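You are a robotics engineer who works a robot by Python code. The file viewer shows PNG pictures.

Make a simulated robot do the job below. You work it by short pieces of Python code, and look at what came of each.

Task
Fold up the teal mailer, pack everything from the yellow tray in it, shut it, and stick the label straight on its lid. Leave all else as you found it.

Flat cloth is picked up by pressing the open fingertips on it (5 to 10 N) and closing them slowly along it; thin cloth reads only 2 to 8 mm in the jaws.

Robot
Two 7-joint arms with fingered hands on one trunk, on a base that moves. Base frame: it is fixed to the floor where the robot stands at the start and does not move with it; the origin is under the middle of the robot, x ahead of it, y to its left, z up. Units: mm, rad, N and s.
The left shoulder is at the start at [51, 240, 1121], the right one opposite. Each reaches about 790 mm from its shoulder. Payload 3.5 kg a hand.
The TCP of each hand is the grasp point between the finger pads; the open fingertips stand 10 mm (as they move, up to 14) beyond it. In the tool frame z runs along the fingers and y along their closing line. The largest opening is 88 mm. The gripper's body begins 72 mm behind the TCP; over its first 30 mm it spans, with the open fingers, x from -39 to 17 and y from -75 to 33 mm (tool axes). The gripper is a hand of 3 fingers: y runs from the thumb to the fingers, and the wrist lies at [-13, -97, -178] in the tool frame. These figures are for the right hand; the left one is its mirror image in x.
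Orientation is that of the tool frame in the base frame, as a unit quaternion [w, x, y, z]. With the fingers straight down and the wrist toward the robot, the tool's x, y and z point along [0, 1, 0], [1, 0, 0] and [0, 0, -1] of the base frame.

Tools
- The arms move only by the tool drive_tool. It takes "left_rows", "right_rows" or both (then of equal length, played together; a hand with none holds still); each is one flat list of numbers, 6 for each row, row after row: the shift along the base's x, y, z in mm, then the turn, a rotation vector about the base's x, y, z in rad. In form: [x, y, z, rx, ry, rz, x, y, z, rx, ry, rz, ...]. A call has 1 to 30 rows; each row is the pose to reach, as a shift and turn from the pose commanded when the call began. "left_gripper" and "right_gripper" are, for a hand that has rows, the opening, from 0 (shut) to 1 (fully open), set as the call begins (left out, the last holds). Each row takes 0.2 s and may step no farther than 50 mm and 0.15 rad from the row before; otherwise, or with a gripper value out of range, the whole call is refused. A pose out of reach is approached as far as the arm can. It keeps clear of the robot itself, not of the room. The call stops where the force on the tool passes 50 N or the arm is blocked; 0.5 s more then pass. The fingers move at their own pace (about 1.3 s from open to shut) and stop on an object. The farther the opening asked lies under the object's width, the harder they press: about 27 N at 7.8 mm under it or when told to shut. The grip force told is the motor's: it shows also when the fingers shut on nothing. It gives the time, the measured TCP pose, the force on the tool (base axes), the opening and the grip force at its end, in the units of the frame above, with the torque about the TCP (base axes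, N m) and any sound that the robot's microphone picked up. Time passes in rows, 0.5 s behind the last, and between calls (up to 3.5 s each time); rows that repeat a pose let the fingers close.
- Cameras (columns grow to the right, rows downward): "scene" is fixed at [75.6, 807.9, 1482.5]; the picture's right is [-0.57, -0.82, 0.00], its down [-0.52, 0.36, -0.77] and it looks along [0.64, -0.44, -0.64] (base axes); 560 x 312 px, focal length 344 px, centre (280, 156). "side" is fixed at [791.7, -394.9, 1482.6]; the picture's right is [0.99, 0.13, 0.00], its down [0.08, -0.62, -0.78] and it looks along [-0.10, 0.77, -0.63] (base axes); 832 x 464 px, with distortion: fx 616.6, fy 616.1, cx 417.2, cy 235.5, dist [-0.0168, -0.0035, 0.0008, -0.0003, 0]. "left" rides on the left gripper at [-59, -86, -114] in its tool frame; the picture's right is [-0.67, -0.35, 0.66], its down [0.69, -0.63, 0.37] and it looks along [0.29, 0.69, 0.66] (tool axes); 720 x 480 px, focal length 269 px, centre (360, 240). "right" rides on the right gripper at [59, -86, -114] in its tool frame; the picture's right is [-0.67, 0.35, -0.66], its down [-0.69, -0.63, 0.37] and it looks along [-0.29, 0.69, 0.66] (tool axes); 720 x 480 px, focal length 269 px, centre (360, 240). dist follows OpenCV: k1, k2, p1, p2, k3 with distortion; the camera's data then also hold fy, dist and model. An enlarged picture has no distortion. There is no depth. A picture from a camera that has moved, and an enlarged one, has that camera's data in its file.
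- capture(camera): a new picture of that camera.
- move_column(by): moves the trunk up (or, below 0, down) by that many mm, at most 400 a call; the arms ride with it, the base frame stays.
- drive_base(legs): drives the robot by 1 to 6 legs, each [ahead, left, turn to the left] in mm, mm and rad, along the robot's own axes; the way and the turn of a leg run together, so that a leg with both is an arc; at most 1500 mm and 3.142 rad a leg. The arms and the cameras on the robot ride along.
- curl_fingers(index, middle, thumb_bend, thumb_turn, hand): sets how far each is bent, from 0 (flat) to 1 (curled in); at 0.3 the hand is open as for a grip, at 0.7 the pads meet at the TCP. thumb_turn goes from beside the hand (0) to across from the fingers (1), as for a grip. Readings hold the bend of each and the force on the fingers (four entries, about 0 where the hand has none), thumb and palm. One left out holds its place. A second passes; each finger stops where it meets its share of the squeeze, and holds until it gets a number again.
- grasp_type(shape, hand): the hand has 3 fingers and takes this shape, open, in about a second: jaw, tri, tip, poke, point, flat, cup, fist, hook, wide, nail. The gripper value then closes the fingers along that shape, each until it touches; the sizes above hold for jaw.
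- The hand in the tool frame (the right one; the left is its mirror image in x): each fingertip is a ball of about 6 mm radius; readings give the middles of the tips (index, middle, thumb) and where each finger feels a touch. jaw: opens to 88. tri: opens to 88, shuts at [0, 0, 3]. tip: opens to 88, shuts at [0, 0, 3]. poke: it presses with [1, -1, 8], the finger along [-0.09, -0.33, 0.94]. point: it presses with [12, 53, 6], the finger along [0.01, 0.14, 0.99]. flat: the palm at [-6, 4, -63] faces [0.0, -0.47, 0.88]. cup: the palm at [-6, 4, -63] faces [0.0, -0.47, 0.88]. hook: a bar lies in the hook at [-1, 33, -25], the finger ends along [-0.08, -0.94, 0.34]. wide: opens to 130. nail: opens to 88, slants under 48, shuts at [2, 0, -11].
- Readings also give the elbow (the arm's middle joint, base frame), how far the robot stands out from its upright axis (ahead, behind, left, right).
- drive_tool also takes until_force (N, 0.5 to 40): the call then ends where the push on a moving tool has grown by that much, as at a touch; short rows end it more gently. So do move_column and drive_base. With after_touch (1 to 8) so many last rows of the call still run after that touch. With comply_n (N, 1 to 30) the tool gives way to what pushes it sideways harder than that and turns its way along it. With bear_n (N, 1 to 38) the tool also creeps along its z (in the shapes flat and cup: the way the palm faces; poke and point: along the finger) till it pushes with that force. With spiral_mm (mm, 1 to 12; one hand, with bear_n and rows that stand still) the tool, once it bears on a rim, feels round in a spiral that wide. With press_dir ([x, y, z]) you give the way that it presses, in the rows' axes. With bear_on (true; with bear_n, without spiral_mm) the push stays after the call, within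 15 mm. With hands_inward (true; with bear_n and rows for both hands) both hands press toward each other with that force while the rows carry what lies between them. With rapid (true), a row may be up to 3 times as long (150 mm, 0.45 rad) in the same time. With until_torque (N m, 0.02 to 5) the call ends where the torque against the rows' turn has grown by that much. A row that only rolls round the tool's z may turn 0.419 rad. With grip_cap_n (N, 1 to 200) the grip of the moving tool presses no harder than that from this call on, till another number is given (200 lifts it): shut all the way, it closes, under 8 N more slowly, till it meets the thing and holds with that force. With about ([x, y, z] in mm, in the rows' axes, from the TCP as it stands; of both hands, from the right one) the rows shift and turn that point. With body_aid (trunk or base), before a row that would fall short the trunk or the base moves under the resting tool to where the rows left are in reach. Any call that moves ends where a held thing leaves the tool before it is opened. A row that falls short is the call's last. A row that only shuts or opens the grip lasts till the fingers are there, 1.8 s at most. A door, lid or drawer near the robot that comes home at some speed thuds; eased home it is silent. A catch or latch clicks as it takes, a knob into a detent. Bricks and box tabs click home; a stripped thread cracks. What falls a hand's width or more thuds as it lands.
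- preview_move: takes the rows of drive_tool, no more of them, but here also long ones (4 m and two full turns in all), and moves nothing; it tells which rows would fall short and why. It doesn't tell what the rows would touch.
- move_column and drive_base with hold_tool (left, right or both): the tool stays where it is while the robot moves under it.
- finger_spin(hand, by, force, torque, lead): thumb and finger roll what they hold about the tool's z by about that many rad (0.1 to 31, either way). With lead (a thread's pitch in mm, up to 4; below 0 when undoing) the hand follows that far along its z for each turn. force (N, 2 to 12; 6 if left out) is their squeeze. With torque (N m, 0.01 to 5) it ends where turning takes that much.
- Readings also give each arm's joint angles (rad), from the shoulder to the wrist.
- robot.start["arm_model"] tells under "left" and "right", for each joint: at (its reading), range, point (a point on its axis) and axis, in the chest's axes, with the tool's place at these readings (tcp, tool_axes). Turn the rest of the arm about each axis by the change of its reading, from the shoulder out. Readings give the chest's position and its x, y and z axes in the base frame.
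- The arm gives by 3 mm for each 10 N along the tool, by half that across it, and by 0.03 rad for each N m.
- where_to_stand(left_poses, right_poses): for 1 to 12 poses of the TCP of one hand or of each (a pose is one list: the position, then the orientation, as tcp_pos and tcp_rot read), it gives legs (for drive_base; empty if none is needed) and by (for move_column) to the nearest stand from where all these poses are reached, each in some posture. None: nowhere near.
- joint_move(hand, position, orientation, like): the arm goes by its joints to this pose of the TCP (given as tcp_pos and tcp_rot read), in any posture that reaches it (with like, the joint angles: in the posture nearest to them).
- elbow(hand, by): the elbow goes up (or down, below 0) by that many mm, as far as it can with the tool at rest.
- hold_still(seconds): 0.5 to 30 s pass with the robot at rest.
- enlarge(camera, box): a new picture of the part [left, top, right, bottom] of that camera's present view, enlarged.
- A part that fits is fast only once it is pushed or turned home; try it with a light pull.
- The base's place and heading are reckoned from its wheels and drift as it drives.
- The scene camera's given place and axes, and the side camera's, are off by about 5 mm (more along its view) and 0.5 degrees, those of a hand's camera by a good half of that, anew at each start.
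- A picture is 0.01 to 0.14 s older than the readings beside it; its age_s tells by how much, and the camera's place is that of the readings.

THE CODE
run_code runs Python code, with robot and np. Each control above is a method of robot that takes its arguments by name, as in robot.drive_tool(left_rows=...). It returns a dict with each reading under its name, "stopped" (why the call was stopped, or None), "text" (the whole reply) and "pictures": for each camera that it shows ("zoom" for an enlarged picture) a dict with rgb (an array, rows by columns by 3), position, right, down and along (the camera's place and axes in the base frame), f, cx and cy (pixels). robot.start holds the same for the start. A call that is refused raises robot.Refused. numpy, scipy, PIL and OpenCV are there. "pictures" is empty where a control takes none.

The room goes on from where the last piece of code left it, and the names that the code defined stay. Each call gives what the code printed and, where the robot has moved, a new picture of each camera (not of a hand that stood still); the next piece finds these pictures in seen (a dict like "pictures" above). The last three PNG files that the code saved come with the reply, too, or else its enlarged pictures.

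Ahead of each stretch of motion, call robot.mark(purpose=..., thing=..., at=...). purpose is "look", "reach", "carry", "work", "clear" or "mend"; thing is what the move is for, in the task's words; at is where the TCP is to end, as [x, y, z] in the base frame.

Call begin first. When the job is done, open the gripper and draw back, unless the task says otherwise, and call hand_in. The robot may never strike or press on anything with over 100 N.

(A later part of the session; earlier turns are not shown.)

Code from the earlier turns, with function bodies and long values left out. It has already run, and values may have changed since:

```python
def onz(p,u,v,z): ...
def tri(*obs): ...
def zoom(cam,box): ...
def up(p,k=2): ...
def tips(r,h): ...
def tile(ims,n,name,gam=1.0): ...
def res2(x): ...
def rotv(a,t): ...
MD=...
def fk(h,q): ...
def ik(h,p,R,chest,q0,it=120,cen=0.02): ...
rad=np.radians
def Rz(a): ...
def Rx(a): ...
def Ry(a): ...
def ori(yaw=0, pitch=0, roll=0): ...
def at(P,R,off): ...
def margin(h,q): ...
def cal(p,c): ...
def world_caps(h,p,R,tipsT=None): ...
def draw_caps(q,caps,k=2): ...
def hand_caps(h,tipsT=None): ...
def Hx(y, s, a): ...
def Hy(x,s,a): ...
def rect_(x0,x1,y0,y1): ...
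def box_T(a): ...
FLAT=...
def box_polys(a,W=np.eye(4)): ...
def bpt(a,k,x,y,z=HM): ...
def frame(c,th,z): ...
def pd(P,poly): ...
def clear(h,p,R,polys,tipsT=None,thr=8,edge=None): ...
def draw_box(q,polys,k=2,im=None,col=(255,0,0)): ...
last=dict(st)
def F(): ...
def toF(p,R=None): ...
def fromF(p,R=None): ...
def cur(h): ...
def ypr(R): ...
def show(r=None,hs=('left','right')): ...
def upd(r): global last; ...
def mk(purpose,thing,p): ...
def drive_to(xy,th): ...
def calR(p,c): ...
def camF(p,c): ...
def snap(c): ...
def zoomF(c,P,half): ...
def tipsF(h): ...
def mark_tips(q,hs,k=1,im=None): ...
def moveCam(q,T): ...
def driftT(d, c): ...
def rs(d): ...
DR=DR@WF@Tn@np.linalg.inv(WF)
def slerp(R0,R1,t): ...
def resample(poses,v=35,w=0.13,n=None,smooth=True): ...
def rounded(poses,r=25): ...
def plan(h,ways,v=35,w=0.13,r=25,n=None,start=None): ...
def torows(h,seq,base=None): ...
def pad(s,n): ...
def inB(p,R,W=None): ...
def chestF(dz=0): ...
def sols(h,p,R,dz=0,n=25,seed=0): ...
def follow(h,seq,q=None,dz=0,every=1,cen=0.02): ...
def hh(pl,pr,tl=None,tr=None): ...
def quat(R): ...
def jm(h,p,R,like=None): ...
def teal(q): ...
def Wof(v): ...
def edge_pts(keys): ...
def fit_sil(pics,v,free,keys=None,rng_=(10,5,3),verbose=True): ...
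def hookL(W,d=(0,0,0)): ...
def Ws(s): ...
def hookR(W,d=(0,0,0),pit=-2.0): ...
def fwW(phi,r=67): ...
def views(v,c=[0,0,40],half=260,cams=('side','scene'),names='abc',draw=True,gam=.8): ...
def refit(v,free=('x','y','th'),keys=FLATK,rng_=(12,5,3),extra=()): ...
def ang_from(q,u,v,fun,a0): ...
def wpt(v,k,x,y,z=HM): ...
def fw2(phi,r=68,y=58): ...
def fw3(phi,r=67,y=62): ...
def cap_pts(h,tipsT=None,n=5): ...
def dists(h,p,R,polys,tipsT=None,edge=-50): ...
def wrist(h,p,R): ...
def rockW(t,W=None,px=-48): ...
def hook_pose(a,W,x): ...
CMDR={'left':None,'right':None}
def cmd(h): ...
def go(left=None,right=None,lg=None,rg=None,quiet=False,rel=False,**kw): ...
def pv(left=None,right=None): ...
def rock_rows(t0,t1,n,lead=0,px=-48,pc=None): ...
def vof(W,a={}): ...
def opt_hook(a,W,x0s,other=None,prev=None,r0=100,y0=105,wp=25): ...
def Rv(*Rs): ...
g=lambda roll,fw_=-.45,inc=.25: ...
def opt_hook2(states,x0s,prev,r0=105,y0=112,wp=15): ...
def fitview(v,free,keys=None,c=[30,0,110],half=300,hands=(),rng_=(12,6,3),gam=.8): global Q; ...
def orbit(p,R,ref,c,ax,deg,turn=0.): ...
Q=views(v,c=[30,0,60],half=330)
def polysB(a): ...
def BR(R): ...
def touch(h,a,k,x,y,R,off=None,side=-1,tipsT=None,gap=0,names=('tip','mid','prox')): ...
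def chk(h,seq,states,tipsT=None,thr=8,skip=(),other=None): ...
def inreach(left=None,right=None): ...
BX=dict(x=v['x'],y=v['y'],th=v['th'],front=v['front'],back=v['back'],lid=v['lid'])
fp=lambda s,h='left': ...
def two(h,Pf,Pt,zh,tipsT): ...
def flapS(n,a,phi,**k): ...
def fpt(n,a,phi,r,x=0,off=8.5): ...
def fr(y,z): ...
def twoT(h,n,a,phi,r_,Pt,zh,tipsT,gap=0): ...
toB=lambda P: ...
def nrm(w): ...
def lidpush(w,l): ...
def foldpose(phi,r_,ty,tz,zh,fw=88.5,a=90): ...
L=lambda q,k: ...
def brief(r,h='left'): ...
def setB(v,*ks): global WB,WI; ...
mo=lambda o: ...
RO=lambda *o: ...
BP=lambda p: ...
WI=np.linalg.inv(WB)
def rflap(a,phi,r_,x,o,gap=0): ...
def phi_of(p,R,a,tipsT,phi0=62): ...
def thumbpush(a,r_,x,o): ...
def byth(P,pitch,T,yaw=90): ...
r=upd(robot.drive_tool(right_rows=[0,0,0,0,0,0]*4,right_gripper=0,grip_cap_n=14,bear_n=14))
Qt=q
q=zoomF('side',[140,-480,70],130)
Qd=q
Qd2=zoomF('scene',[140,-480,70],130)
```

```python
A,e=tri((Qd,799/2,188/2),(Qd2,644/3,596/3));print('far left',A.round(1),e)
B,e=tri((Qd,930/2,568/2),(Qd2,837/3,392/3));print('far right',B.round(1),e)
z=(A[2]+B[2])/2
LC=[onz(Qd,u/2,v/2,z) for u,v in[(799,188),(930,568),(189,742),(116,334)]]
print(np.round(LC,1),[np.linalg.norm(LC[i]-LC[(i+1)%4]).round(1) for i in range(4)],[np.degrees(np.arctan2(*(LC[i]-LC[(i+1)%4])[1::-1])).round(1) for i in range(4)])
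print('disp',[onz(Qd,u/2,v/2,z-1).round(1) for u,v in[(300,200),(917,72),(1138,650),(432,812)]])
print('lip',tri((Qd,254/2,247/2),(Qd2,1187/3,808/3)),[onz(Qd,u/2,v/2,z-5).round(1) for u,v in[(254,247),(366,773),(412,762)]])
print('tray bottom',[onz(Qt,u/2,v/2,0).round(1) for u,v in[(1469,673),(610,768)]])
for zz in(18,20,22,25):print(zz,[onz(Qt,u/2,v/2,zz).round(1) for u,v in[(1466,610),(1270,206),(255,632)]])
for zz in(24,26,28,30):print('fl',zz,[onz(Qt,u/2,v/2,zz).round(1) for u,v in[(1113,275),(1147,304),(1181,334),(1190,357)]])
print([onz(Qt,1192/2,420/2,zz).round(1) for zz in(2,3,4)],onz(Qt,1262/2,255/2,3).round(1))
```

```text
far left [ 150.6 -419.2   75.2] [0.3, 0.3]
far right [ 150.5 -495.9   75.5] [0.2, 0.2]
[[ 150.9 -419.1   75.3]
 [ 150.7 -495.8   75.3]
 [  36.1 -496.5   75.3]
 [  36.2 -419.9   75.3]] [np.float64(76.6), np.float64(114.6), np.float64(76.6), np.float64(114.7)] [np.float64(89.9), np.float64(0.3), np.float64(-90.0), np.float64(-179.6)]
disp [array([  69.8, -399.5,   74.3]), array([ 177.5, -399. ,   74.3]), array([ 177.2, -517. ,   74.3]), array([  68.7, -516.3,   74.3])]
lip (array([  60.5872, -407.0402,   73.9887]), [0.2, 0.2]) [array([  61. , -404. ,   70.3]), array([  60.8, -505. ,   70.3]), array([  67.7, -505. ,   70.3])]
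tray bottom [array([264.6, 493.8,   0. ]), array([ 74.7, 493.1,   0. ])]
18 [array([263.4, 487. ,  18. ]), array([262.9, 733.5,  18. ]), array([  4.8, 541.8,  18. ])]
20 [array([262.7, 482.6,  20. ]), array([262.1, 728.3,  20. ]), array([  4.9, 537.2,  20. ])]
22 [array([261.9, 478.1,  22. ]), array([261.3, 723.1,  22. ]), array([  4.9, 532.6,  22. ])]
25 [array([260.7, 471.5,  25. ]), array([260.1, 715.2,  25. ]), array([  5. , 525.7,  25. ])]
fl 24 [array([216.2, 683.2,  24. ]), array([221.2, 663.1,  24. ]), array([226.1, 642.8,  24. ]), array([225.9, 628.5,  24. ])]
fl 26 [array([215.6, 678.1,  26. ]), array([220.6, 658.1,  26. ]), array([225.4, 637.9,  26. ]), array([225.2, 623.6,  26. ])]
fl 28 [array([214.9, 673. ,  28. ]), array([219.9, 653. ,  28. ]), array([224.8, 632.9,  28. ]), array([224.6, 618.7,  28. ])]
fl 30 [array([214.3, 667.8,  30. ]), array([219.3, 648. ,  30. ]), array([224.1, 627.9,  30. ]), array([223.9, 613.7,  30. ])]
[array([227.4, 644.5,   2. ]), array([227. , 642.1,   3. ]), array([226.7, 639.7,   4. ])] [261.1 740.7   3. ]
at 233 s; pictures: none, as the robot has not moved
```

```python
print(MD['right']['rg'].round(2).tolist())
def best(h,p,R,sh=(0,0),dz=0,n=14,seed=0,show_=True,tag=''):
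    rng=np.random.default_rng(seed);rg=MD[h]['rg'];out=[];p=np.array(p,float)-[sh[0],sh[1],0]
    for i in range(n):
        q0=np.array(last[h+'_joint angles']) if i==0 else rg[:,0]+(rg[:,1]-rg[:,0])*(.15+.7*rng.random(7))
        q,e1,e2,P=ik(h,p,R,chestF(dz),q0,120)
        if e1<2 and e2<.02 and not any(np.abs(q-o[0]).max()<.6 for o in out): out.append((q,margin(h,q).min(),P[3]+[sh[0],sh[1],0],P[5]+[sh[0],sh[1],0],i))
    out.sort(key=lambda o:-o[1])
    if show_:
        print(tag,'-' if not out else '')
        for q,m,E,Wr,i in out[:3]: print('    ',q.round(2),'m',round(m,2),'elb',E.round(),'wr',Wr.round(),'*' if i==0 else '')
    return out
sh=(100,163)
def up_th(yaw,dn=0):  # thumb on top, pointing along yaw, dn deg downward
    return Rz(rad(yaw))@Ry(rad(dn))@np.c_[[0,-1,0],[0,0,-1],[1,0,0]]
for yaw in(-30,0,30,55):
    best('right',[48,-458,75.3],ori(yaw,85,0),sh,tag=f'disp thumb down {yaw}')
    best('right',[55,151,95],ori(yaw,80,0),sh,tag=f'  lid')
for yaw in(-30,0,30):
    best('right',[48,-458,75.3],up_th(yaw),sh,tag=f'disp thumb up {yaw}')
    best('right',[55,151,95],up_th(yaw,10),sh,tag=f'  lid')
```

```text
[[-1.15, 2.97], [-0.4, 2.57], [-2.57, 2.57], [0.03, 2.51], [-2.86, 2.86], [-2.86, 2.86], [-3.0, 3.0]]
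disp thumb down -30 
     [ 0.1   1.16 -0.65  1.29  1.23  1.6  -0.87] m 1.23 elb [-331. -345.  185.] wr [-119. -376.   -6.] 
     [-0.05  0.79  0.01  1.28  0.83  1.09 -0.61] m 1.11 elb [-368. -289.  107.] wr [-119. -376.   -6.] 
     [ 0.08  0.37  0.6   1.28 -0.06  0.76  0.  ] m 0.77 elb [-339. -199.   46.] wr [-119. -376.   -6.] 
  lid 
     [ 0.38 -0.11 -0.95  1.39 -1.29 -1.87  2.11] m 0.29 elb [-264.  -11.   41.] wr [-118.  236.   30.] 
     [ 0.3  -0.18 -0.86  1.39  0.6   1.74 -2.12] m 0.22 elb [-287.    4.   38.] wr [-118.  236.   30.] *
disp thumb down 0 
     [ 0.29  0.5   0.99  0.87 -1.18  1.45  0.67] m 0.83 elb [-281. -236.   76.] wr [-138. -471.   -6.] 
     [ 0.22  1.17 -0.8   0.86  0.74  1.67 -0.14] m 0.83 elb [-306. -343.  189.] wr [-138. -471.   -6.] 
     [ 0.1   0.76  0.28  0.85 -0.23  1.31  0.36] m 0.82 elb [-328. -289.  109.] wr [-138. -471.   -6.] 
  lid 
     [ 0.31  0.22 -1.    1.74 -1.4  -1.3   2.08] m 0.62 elb [-276. -113.   32.] wr [-137.  138.   30.] 
     [ 0.16  0.1  -0.84  1.74  0.89  1.06 -1.64] m 0.5 elb [-321.  -83.   22.] wr [-137.  138.   30.] *
disp thumb down 30 -
  lid 
     [ 0.25  0.42 -0.82  1.84  0.9   0.66 -0.95] m 0.68 elb [-289. -176.   44.] wr [-105.   44.   30.] *
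     [ 0.47  0.58 -1.09  1.85 -1.5  -0.98  2.47] m 0.53 elb [-230. -210.   80.] wr [-105.   44.   30.] 
     [ 0.01  0.07 -0.47  1.82 -0.24  0.39  0.09] m 0.47 elb [-362.  -83.   19.] wr [-105.   44.   30.] 
disp thumb down 55 -
  lid 
     [ 0.71  0.76 -1.25  1.72  0.8   0.95 -0.48] m 0.79 elb [-177. -244.  141.] wr [-45. -13.  30.] 
     [ 0.22  0.32 -0.48  1.7  -0.57  0.65  0.69] m 0.72 elb [-295. -155.   36.] wr [-45. -13.  30.] 
     [ 0.1  -0.08 -0.1   1.69  2.26 -1.03 -1.53] m 0.32 elb [-330.  -46.   22.] wr [-45. -13.  31.] *
disp thumb up -30 
     [-0.12  1.57 -0.28  1.78  0.52 -0.72 -1.44] m 0.73 elb [-352. -378.  308.] wr [-100. -358.  172.] *
     [ 0.57  1.78 -1.19  1.82  0.27 -0.65 -0.97] m 0.7 elb [-310. -372.  368.] wr [-100. -358.  172.] 
     [ 1.28  0.11  2.    1.82  0.25 -1.52  2.16] m 0.51 elb [-67. -74. 202.] wr [-100. -358.  172.] 
  lid 
     [ 1.84  0.22 -1.8   1.73  1.75 -1.93 -0.03] m 0.62 elb [-45.  -2. 371.] wr [-76. 241. 221.] *
     [ 2.08  0.13 -2.02  1.73 -2.28  1.57  2.11] m 0.53 elb [-68.  40. 427.] wr [-76. 241. 221.] 
     [ 0.52 -0.35 -0.64  1.7   0.15 -2.45 -1.21] m 0.05 elb [-239.   55.   74.] wr [-76. 241. 221.] 
disp thumb up 0 
     [-0.28  1.25  0.2   1.53 -1.66  0.57 -0.57] m 0.87 elb [-398. -363.  233.] wr [-130. -445.  172.] 
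     [-0.29  1.57 -0.14  1.53 -0.82  0.21 -0.9 ] m 0.86 elb [-371. -378.  313.] wr [-130. -445.  172.] 
     [ 0.62  1.82 -1.39  1.57 -1.96 -0.3   0.75] m 0.75 elb [-317. -371.  377.] wr [-130. -445.  172.] 
  lid 
     [ 1.6   0.48 -1.67  2.06  1.26 -1.88 -0.48] m 0.45 elb [-37. -97. 324.] wr [-103.  164.  221.] *
     [ 0.52 -0.   -0.76  2.03  0.54 -2.3  -1.52] m 0.4 elb [-216.  -41.   54.] wr [-103.  164.  221.] 
     [ 0.44 -0.1  -0.7   2.03  1.94  2.23 -0.14] m 0.3 elb [-242.  -18.   47.] wr [-103.  164.  221.] 
disp thumb up 30 
     [ 0.06  1.22  0.11  1.   -1.35  1.31 -1.76] m 0.96 elb [-334. -360.  220.] wr [-112. -536.  172.] 
     [ 0.31  1.58 -0.84  1.02 -0.35  1.07 -2.08] m 0.92 elb [-308. -374.  307.] wr [-112. -536.  172.] 
     [ 0.97  1.63 -1.86  1.03 -2.38 -1.12  1.38] m 0.49 elb [-267. -366.  345.] wr [-112. -536.  172.] 
  lid 
     [ 0.31 -0.08 -0.46  2.17  2.48  2.   -0.64] m 0.32 elb [-273.  -32.   34.] wr [-88.  83. 221.] 
     [ 1.11  0.72 -1.26  2.21  0.93 -1.55 -1.47] m 0.31 elb [ -92. -205.  221.] wr [-88.  83. 221.] *
at 233 s; pictures: none, as the robot has not moved
```

```python
best('left',[223,677,12],ori(14,0,0),sh,tag='flange');best('left',[115,655,10],ori(70,0,0),sh,tag='book');best('left',[115,655,10],ori(-110,0,0),sh,tag='book');best('left',[45,560,15],ori(0,0,0),sh,tag='bolts')
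BX.update(outR=90,brR=90,inR=90,eFR=90,eBR=90)
KB=['floor','outR','outL','back','lid','tuck','dustL','dustR','front']
v=fitview({**BX},['x','y','th','front','back','lid','dustL','dustR','tuck'],KB,c=[20,0,100],half=300,hands=('right','left'),rng_=(5,3))
setB(v,'front','back','lid','dustL','dustR','tuck')
REL={h:(WI[:3,:3]@cur(h)[0]+WI[:3,3],WI[:3,:3]@cur(h)[1]) for h in('left','right')}
def held(st): 
    W=Wof(st);return {h:inB(*REL[h],W) for h in REL}
S=[dict(x=v['x'],y=v['y'],th=v['th'],z=3),dict(x=v['x'],y=v['y'],th=v['th']*.75,z=11),dict(x=v['x'],y=v['y'],th=v['th']*.35,z=15),dict(x=v['x'],y=v['y'],th=0,z=16)]
L=[held(s)['left'] for s in S];R_=[held(s)['right'] for s in S]
print([(h,(cmd(h)[0]-cur(h)[0]).round(1)) for h in REL]);inreach(L,R_)
print(drive_to((-400,170),0))
```

```text
flange 
     [ 0.96  1.13 -1.01  0.93  1.51 -0.8   0.55] m 0.9 elb [-149.  631.  265.] wr [126. 666. 190.] 
     [ 0.74  0.8  -0.04  0.92  1.02 -1.21  0.38] m 0.88 elb [-151.  590.  182.] wr [126. 666. 190.] *
     [ 1.1   0.29  1.33  0.94 -0.02 -1.33 -0.33] m 0.69 elb [-75. 460. 189.] wr [126. 666. 190.] 
book 
     [ 0.53  1.   -0.37  1.52  1.07 -1.96  2.16] m 0.85 elb [-209.  636.  184.] wr [ 70. 568. 188.] 
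     [ 0.59  0.23  0.53  1.52  0.14 -1.92  1.32] m 0.63 elb [-176.  465.   80.] wr [ 70. 568. 188.] *
     [ 1.44  1.32 -1.9   1.54 -2.47  1.29 -1.43] m 0.39 elb [-149.  639.  361.] wr [ 70. 568. 188.] 
book -
bolts 
     [ 0.05  1.06 -0.05  1.99  1.15 -1.3   0.83] m 0.52 elb [-323.  666.  174.] wr [-52. 573. 193.] *
     [ 0.71  1.64 -1.13  2.03  0.91 -0.7   1.32] m 0.49 elb [-263.  695.  344.] wr [-52. 573. 193.] 
     [ 0.64  1.63 -1.05  2.02 -2.59  0.72 -2.22] m 0.28 elb [-266.  696.  339.] wr [-52. 573. 193.] 
{'x': 3.26, 'y': 7.7, 'th': -8.58, 'front': 88.77, 'back': 86.02, 'lid': 1.98, 'dustL': -13.87, 'dustR': -0.28, 'tuck': -0.15} med 0.91 {'floor': 175, 'outR': 124, 'outL': 80, 'back': 65, 'lid': 78, 'tuck': 27, 'dustL': 77, 'dustR': 23, 'front': 123}
[('left', array([-0.5,  1.2, -9.4])), ('right', array([-1.4, -0.4, -4.4]))]
preview 4 ['every row is in reach']
[[90.2191230262361, 169.85659902613452, 0.02086736041140408]]
at 233 s; pictures: scene, side, a.png, b.png, c.png
```

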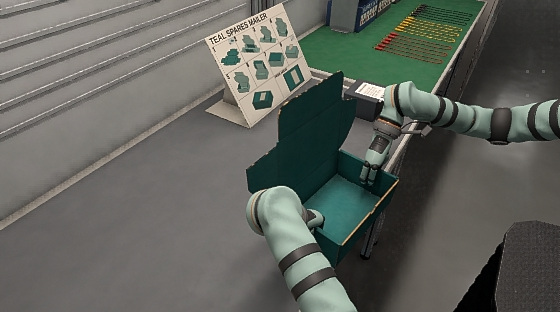

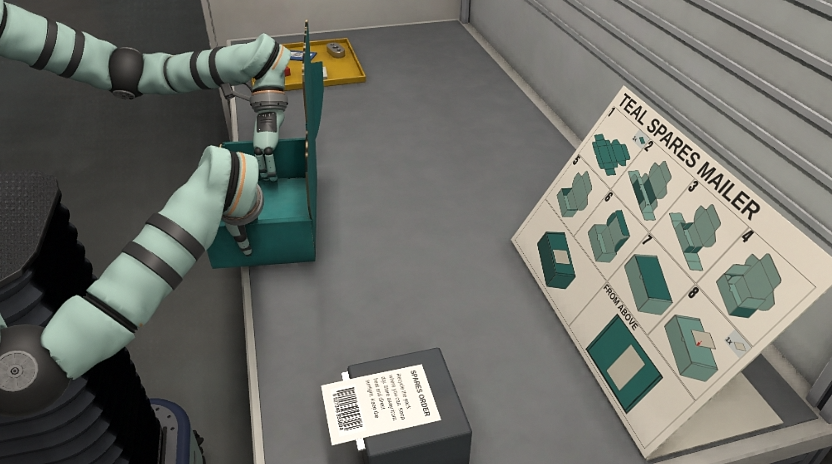

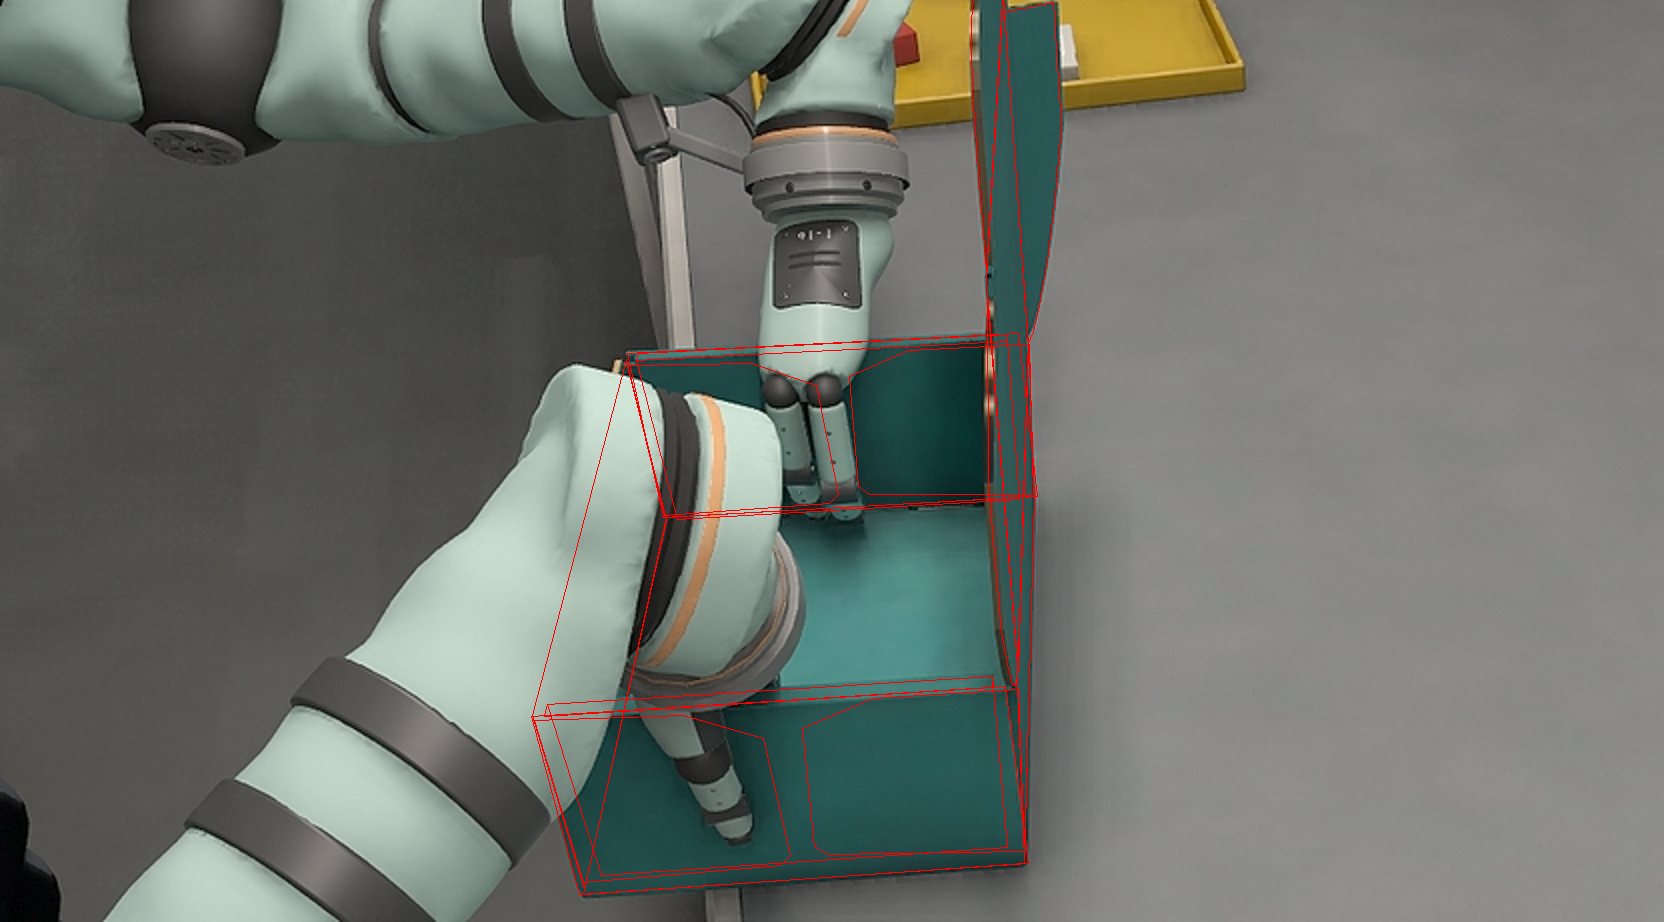

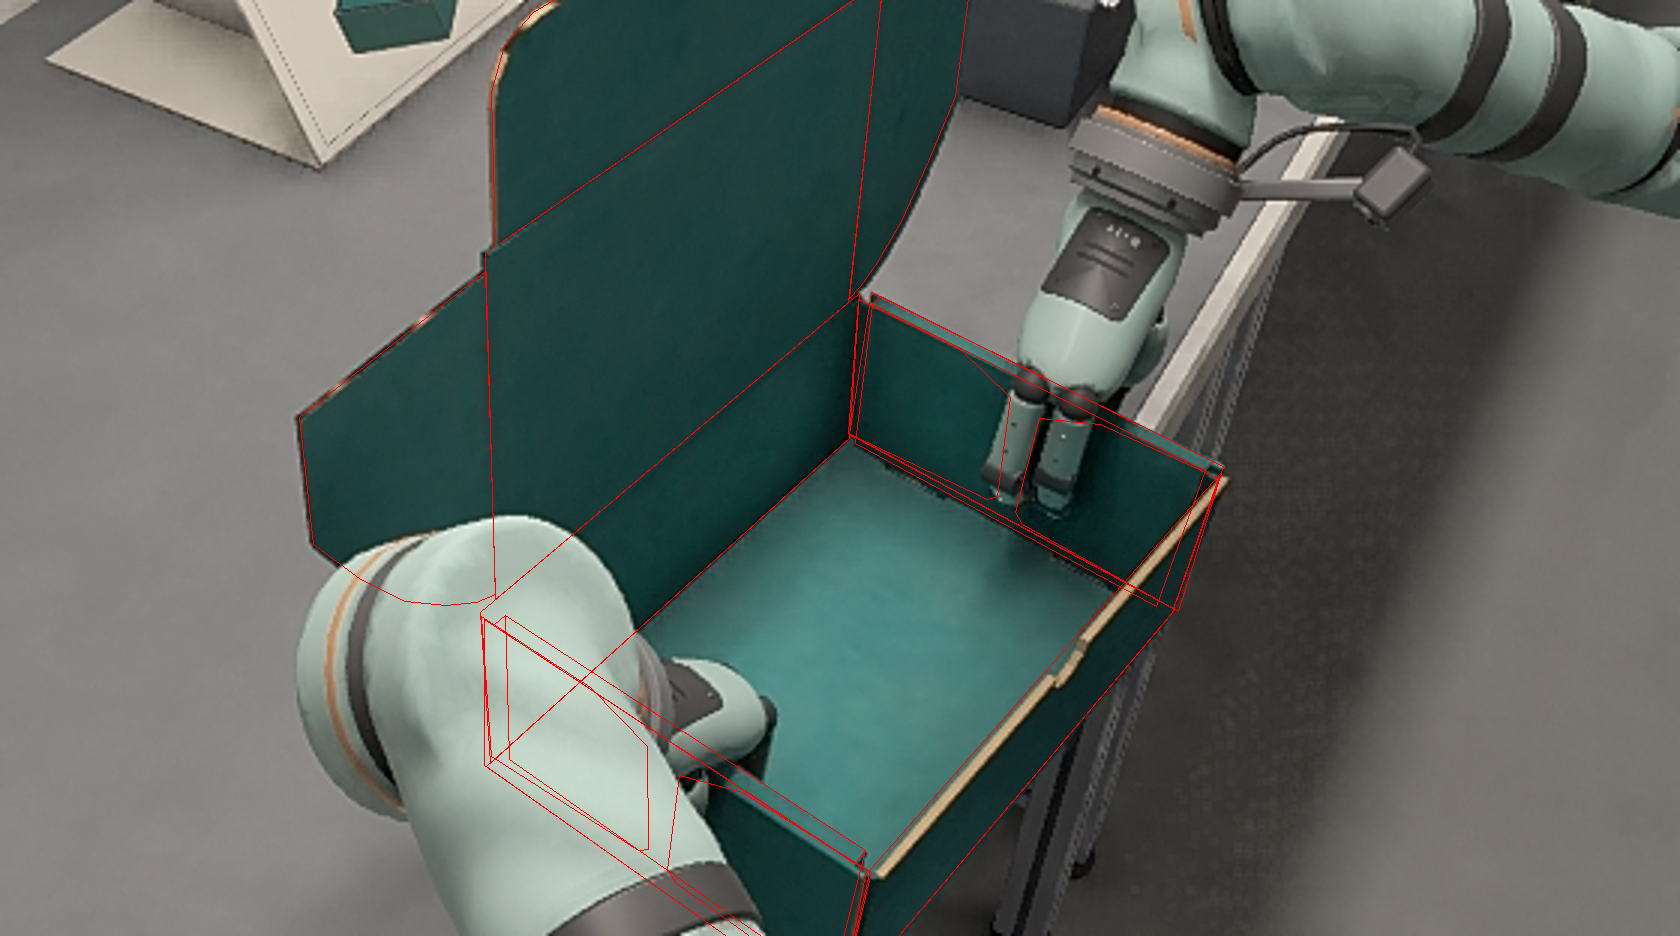

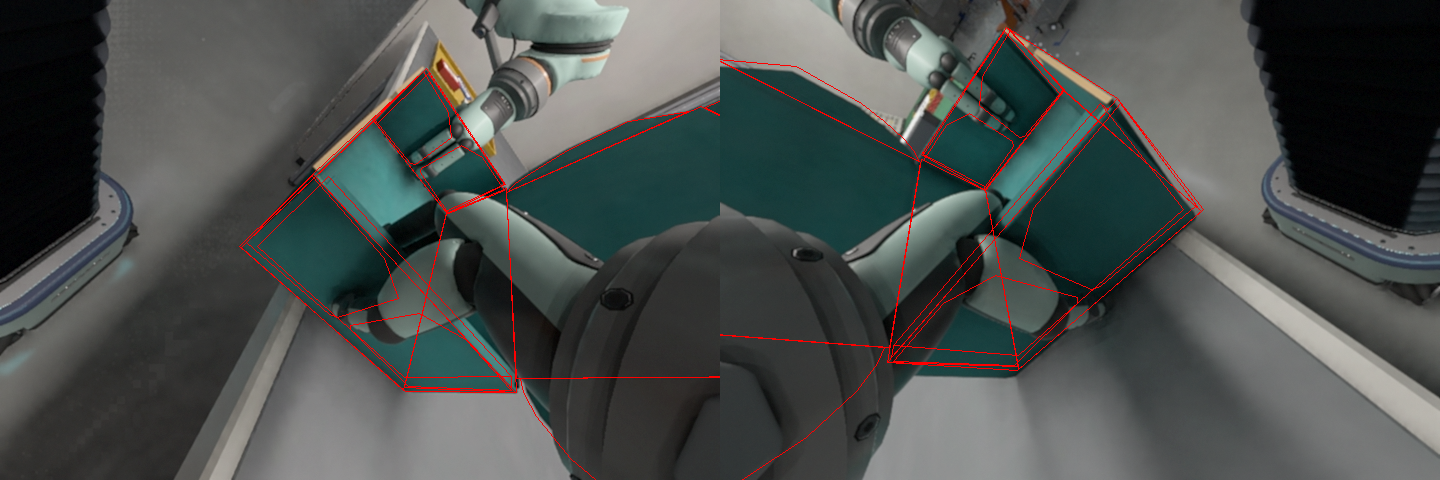

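```python
vF=fit_sil(Q[:2],v,['x','y','th'],KB,(4,3));vH=fit_sil(Q[2:],v,['x','y','th'],KB,(4,3))
mk('carry','teal mailer',L[-1][0]+[95,165,-16])
r=go(left=L,right=R_)
print({h:(cur(h)[0]-held(S[-1])[h][0]).round(1) for h in REL})
```

```text
{'x': 3.15, 'y': 6.99, 'th': -8.41} med 0.82 {'floor': 95, 'outR': 62, 'outL': 31, 'back': 50, 'lid': 64, 'tuck': 27, 'dustL': 43, 'dustR': 22, 'front': 45}
{'x': 3.38, 'y': 8.68, 'th': -8.84} med 0.91 {'floor': 79, 'outR': 66, 'outL': 61, 'back': 11, 'lid': 10, 'dustL': 33, 'dustR': 1, 'front': 76}
rows 4 ['left_touch: [[-2.7, 1.7, 2.9], [8.7, 1.8, -0.6], [0.7, -7.3, 2.0]]', 'right_touch: [[4.5, 4.4, 3.3], [-8.3, 3.9, 2.7], [0.4, -5.3, 2.0]]']
t 235.7 stopped: None {}
  left tcp [ -2.4 123.7  26.2] ypr [-89.1  -0.   -0.2] F [-0.2 -1.   0. ] w 8.6 gf 13.9 ff [9.8, 1.0, 0.0, 0.0, 10.1, 1.2] q [ 0.74  0.56 -0.42  1.56  1.86 -1.8  -0.32]
     tips [[(-5.3), (118.5), (24.1)], [(6.3), (116.9), (26.2)], [(0.1), (134.8), (24.3)]]
  right tcp [ -13.2 -107.2   51.7] ypr [90.4 -0.2  0. ] F [ 0.   0.1 -0.2] w 7.7 gf 10.1 ff [3.9, 3.6, 0.1, 0.0, 6.9, 0.1] q [ 0.81  0.59 -0.48  1.61  1.92 -1.8  -0.26]
     tips [[(-19.1), (-100.2), (48.8)], [(-4.5), (-98.8), (49.8)], [(-13.1), (-117.1), (50.1)]]
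{'left': array([ 0.9,  1.1, -0.6]), 'right': array([ 0.5, -0.1, -0.2])}
at 236 s; pictures: scene, right, left, side
```

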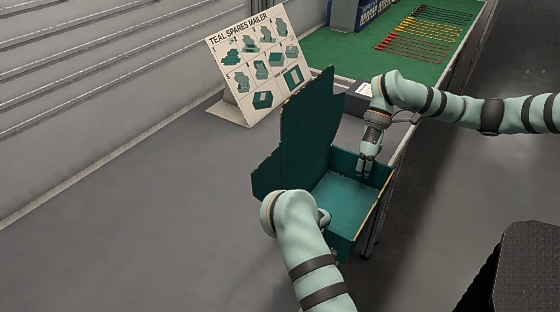

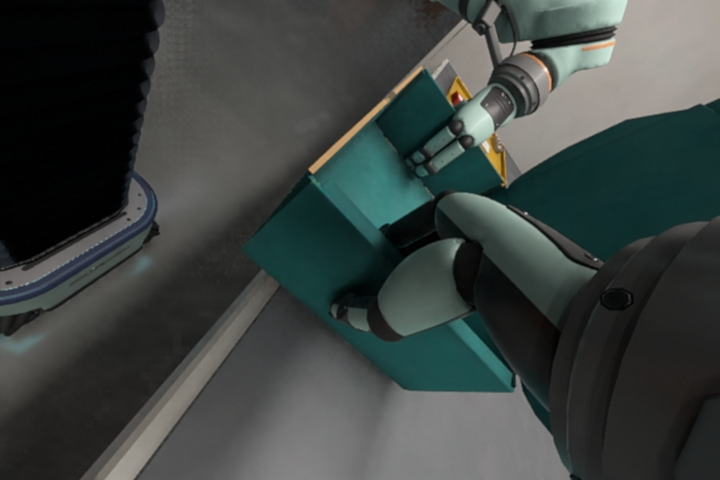

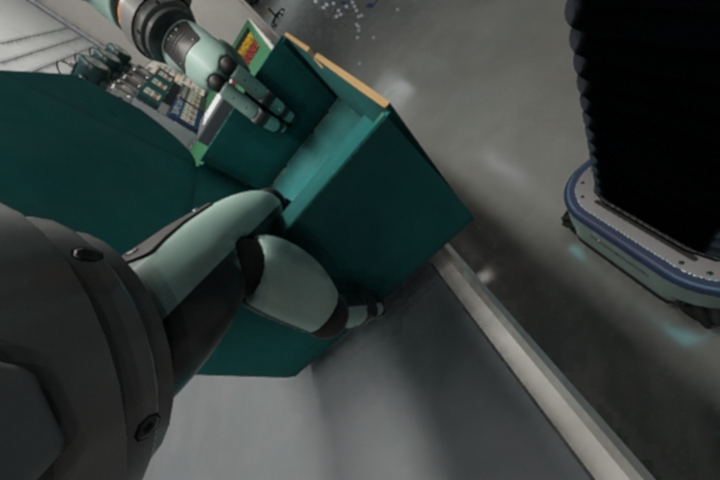

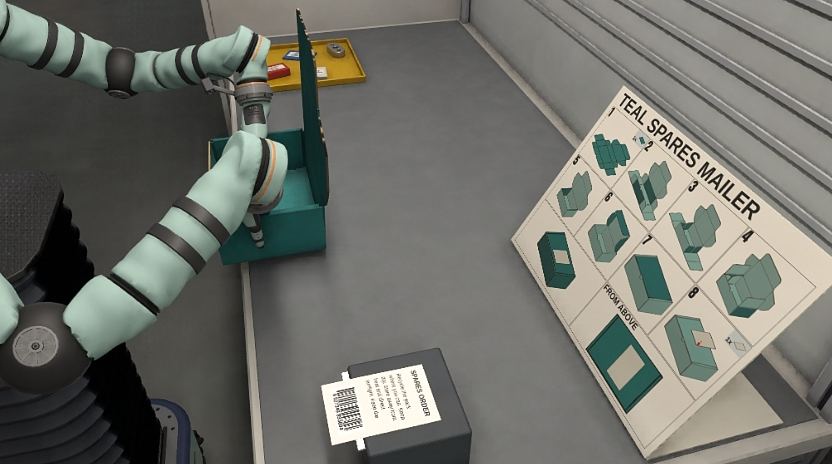

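```python
Qt2=zoomF('side',[120,600,10],130);
v0={**BX,'th':0,'z':16}
v0=fitview(v0,['x','y','z','th','rol','tilt'],KB,c=[20,0,100],half=300,hands=(),rng_=(6,4,3))
up(Qt2,2).save('b.png')
H0={h:cur(h) for h in REL};print(last['robot x, y, heading'])
```

```text
{'x': 4.11, 'y': 7.35, 'z': 14.04, 'th': 0.23, 'rol': 0.55, 'tilt': -0.09} med 1.02 {'floor': 34, 'outR': 64, 'outL': 18, 'back': 13, 'lid': 41, 'tuck': 25, 'dustL': 44, 'dustR': 47, 'front': 19}
[-17.4, 196.1, 0.373]
at 236 s; pictures: a.png, b.png
```

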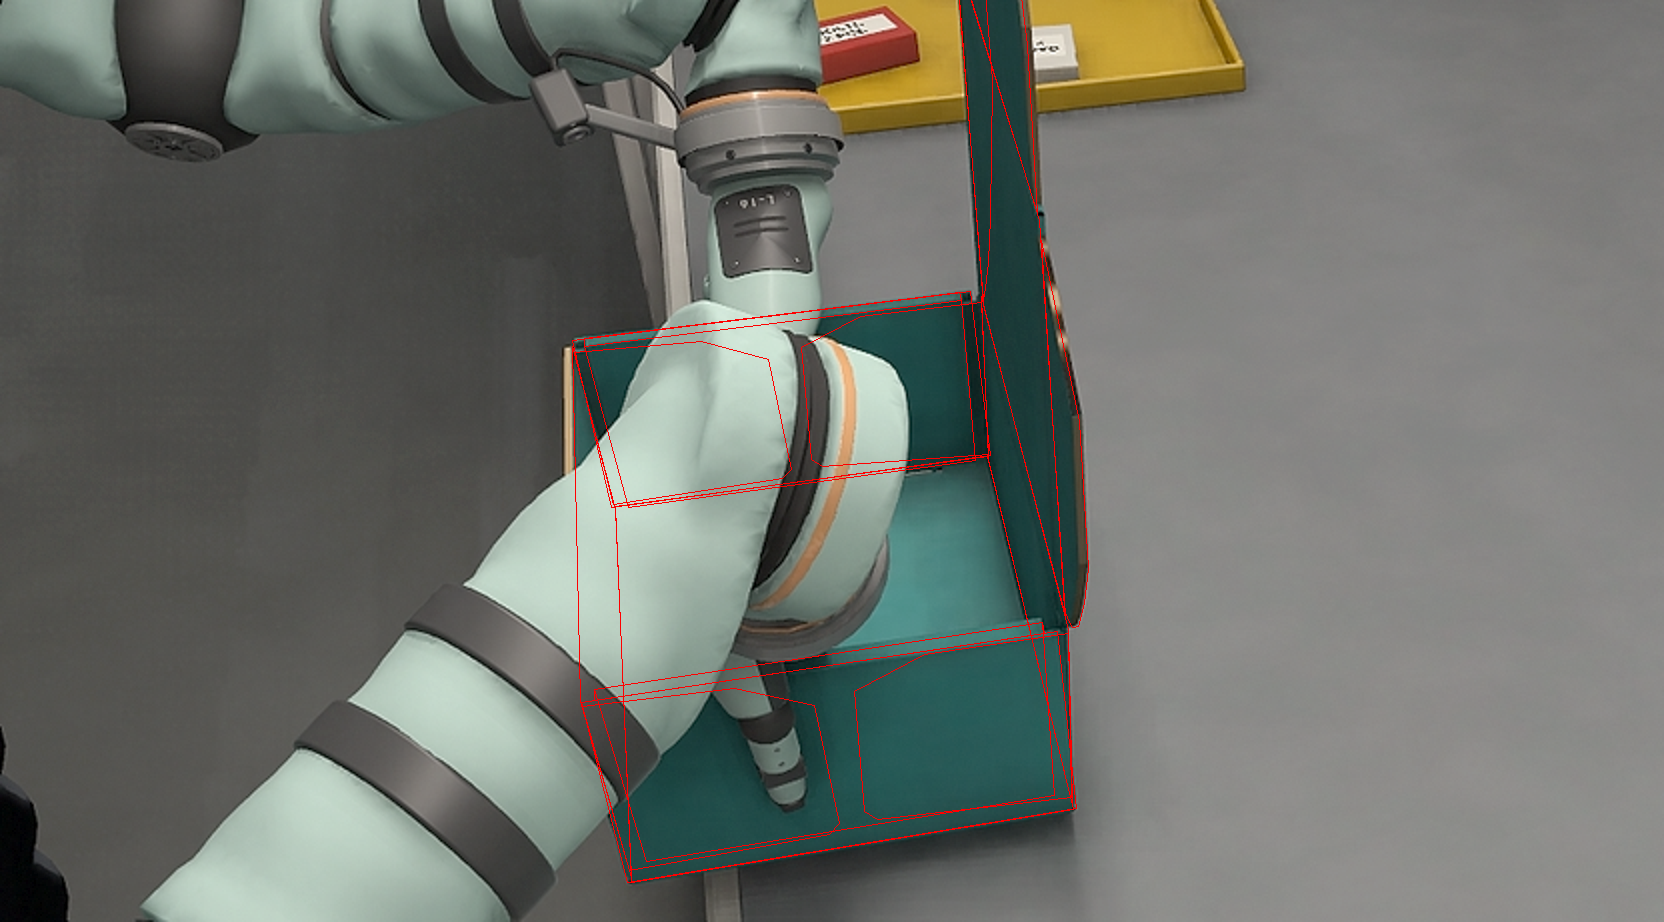

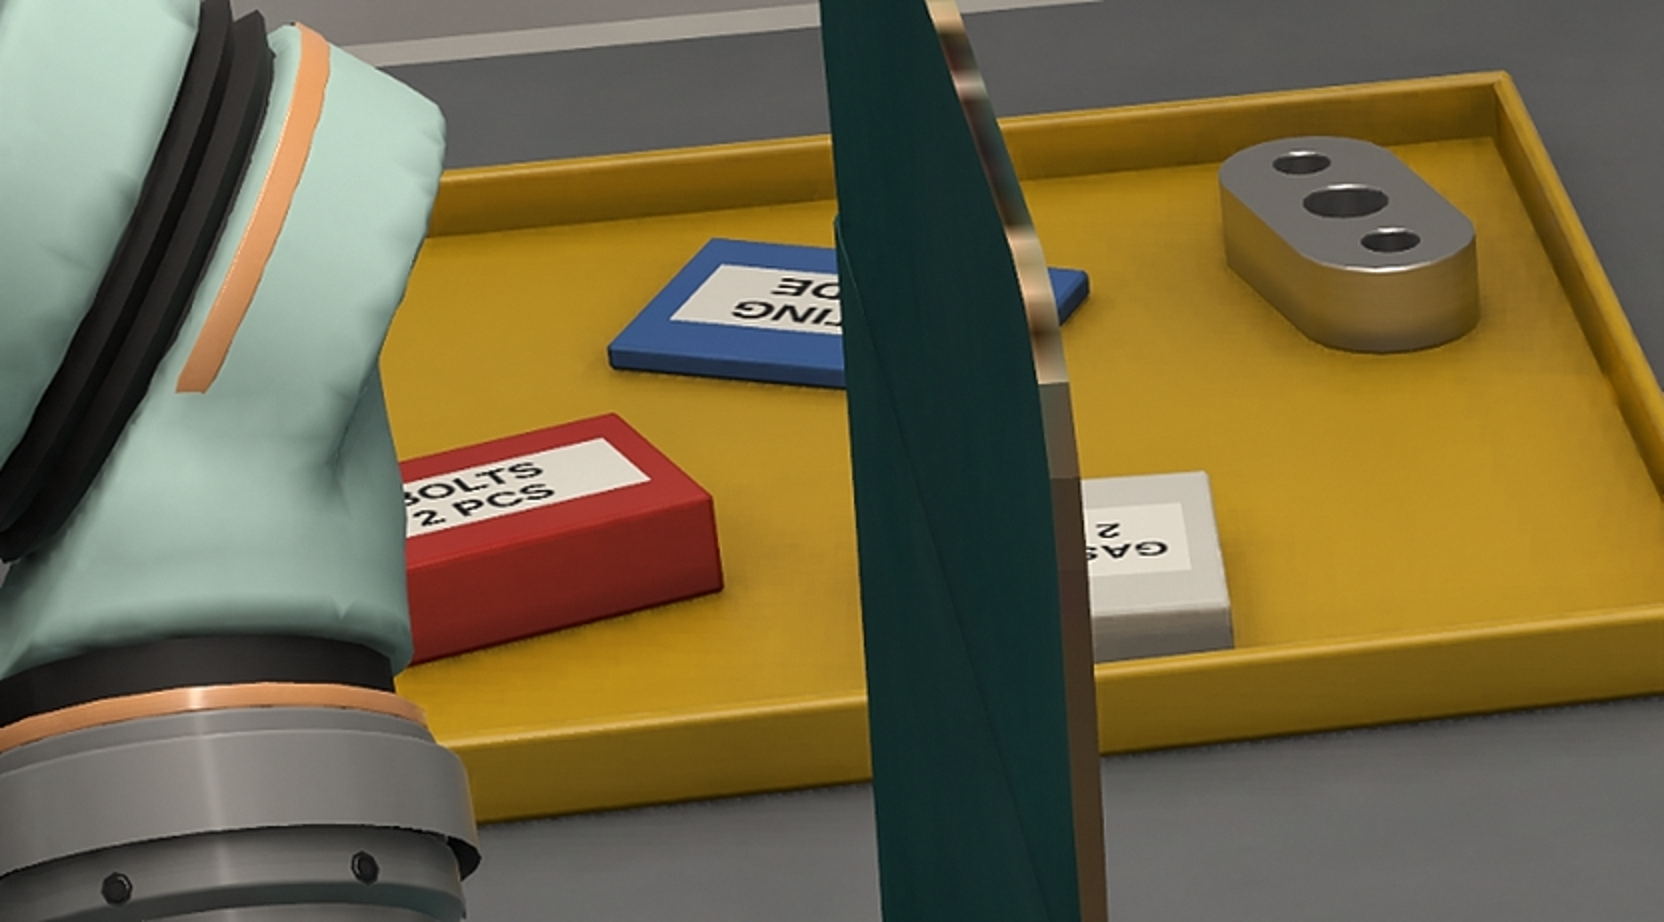

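```python
legs=drive_to((-402,170),-0.0209);legs[0][2]=0.0;print(legs)
r=upd(robot.drive_base(legs=legs));show(r);print(last['robot x, y, heading'],last['stands out'])
CMDR['left']=CMDR['right']=None
# rigid motion of the hands as reckoned
a0=np.array([H0[h][0] for h in REL]);a1=np.array([cur(h)[0] for h in REL])
ang=lambda a:np.arctan2(*(a[0]-a[1])[1::-1]);dth=ang(a1)-ang(a0);print('dth',np.degrees(dth))
c1=a1.mean(0)+Rz(dth)@(np.array([v0['x'],v0['y'],v0['z']])-a0.mean(0))
vp={**v0,'x':c1[0],'y':c1[1],'z':c1[2],'th':v0['th']+np.degrees(dth)};print({k:round(vp[k],2) for k in('x','y','z','th')})
v1=fitview(vp,['x','y','z','th','rol','tilt'],KB,c=[120,170,100],half=300,hands=(),rng_=(8,4,3))
```

```text
[[86.44084586932108, 170.74382367318177, 0.0]]
t 237.7 stopped: None {}
  left tcp [ 89.6 293.   24.7] ypr [-89.1  -0.1  -0.4] F [0.  0.3 0.8] w 8.0 gf 13.7 ff [9.7, 1.0, 0.0, 0.0, 10.3, 0.7] q [ 0.74  0.56 -0.42  1.56  1.86 -1.8  -0.32]
     tips [[(83.7), (288.2), (22.1)], [(98.2), (286.2), (24.7)], [(91.5), (304.7), (22.9)]]
  right tcp [78.2 62.3 51.5] ypr [90.4 -0.3  0.1] F [0.1 0.4 0.2] w 7.7 gf 10.0 ff [4.0, 3.8, 0.1, 0.0, 7.5, 0.1] q [ 0.81  0.59 -0.49  1.6   1.92 -1.8  -0.26]
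     tips [[(73.3), (70.2), (48.3)], [(86.9), (70.7), (49.6)], [(78.2), (52.4), (49.9)]]
[-3.5, 393.0, 0.379] [555.0, 251.0, 439.0, 438.0]
dth -0.13997280967260445
{'x': np.float64(95.74), 'y': np.float64(176.73), 'z': np.float64(13.19), 'th': np.float64(0.09)}
{'x': 93.31, 'y': 176.89, 'z': 12.72, 'th': 0.35, 'rol': 0.12, 'tilt': -1.34} med 0.85 {'floor': 29, 'outR': 59, 'outL': 12, 'back': 21, 'lid': 33, 'tuck': 23, 'dustL': 44, 'dustR': 47, 'front': 38}
at 238 s; pictures: scene, right, left, side, a.png, b.png
```

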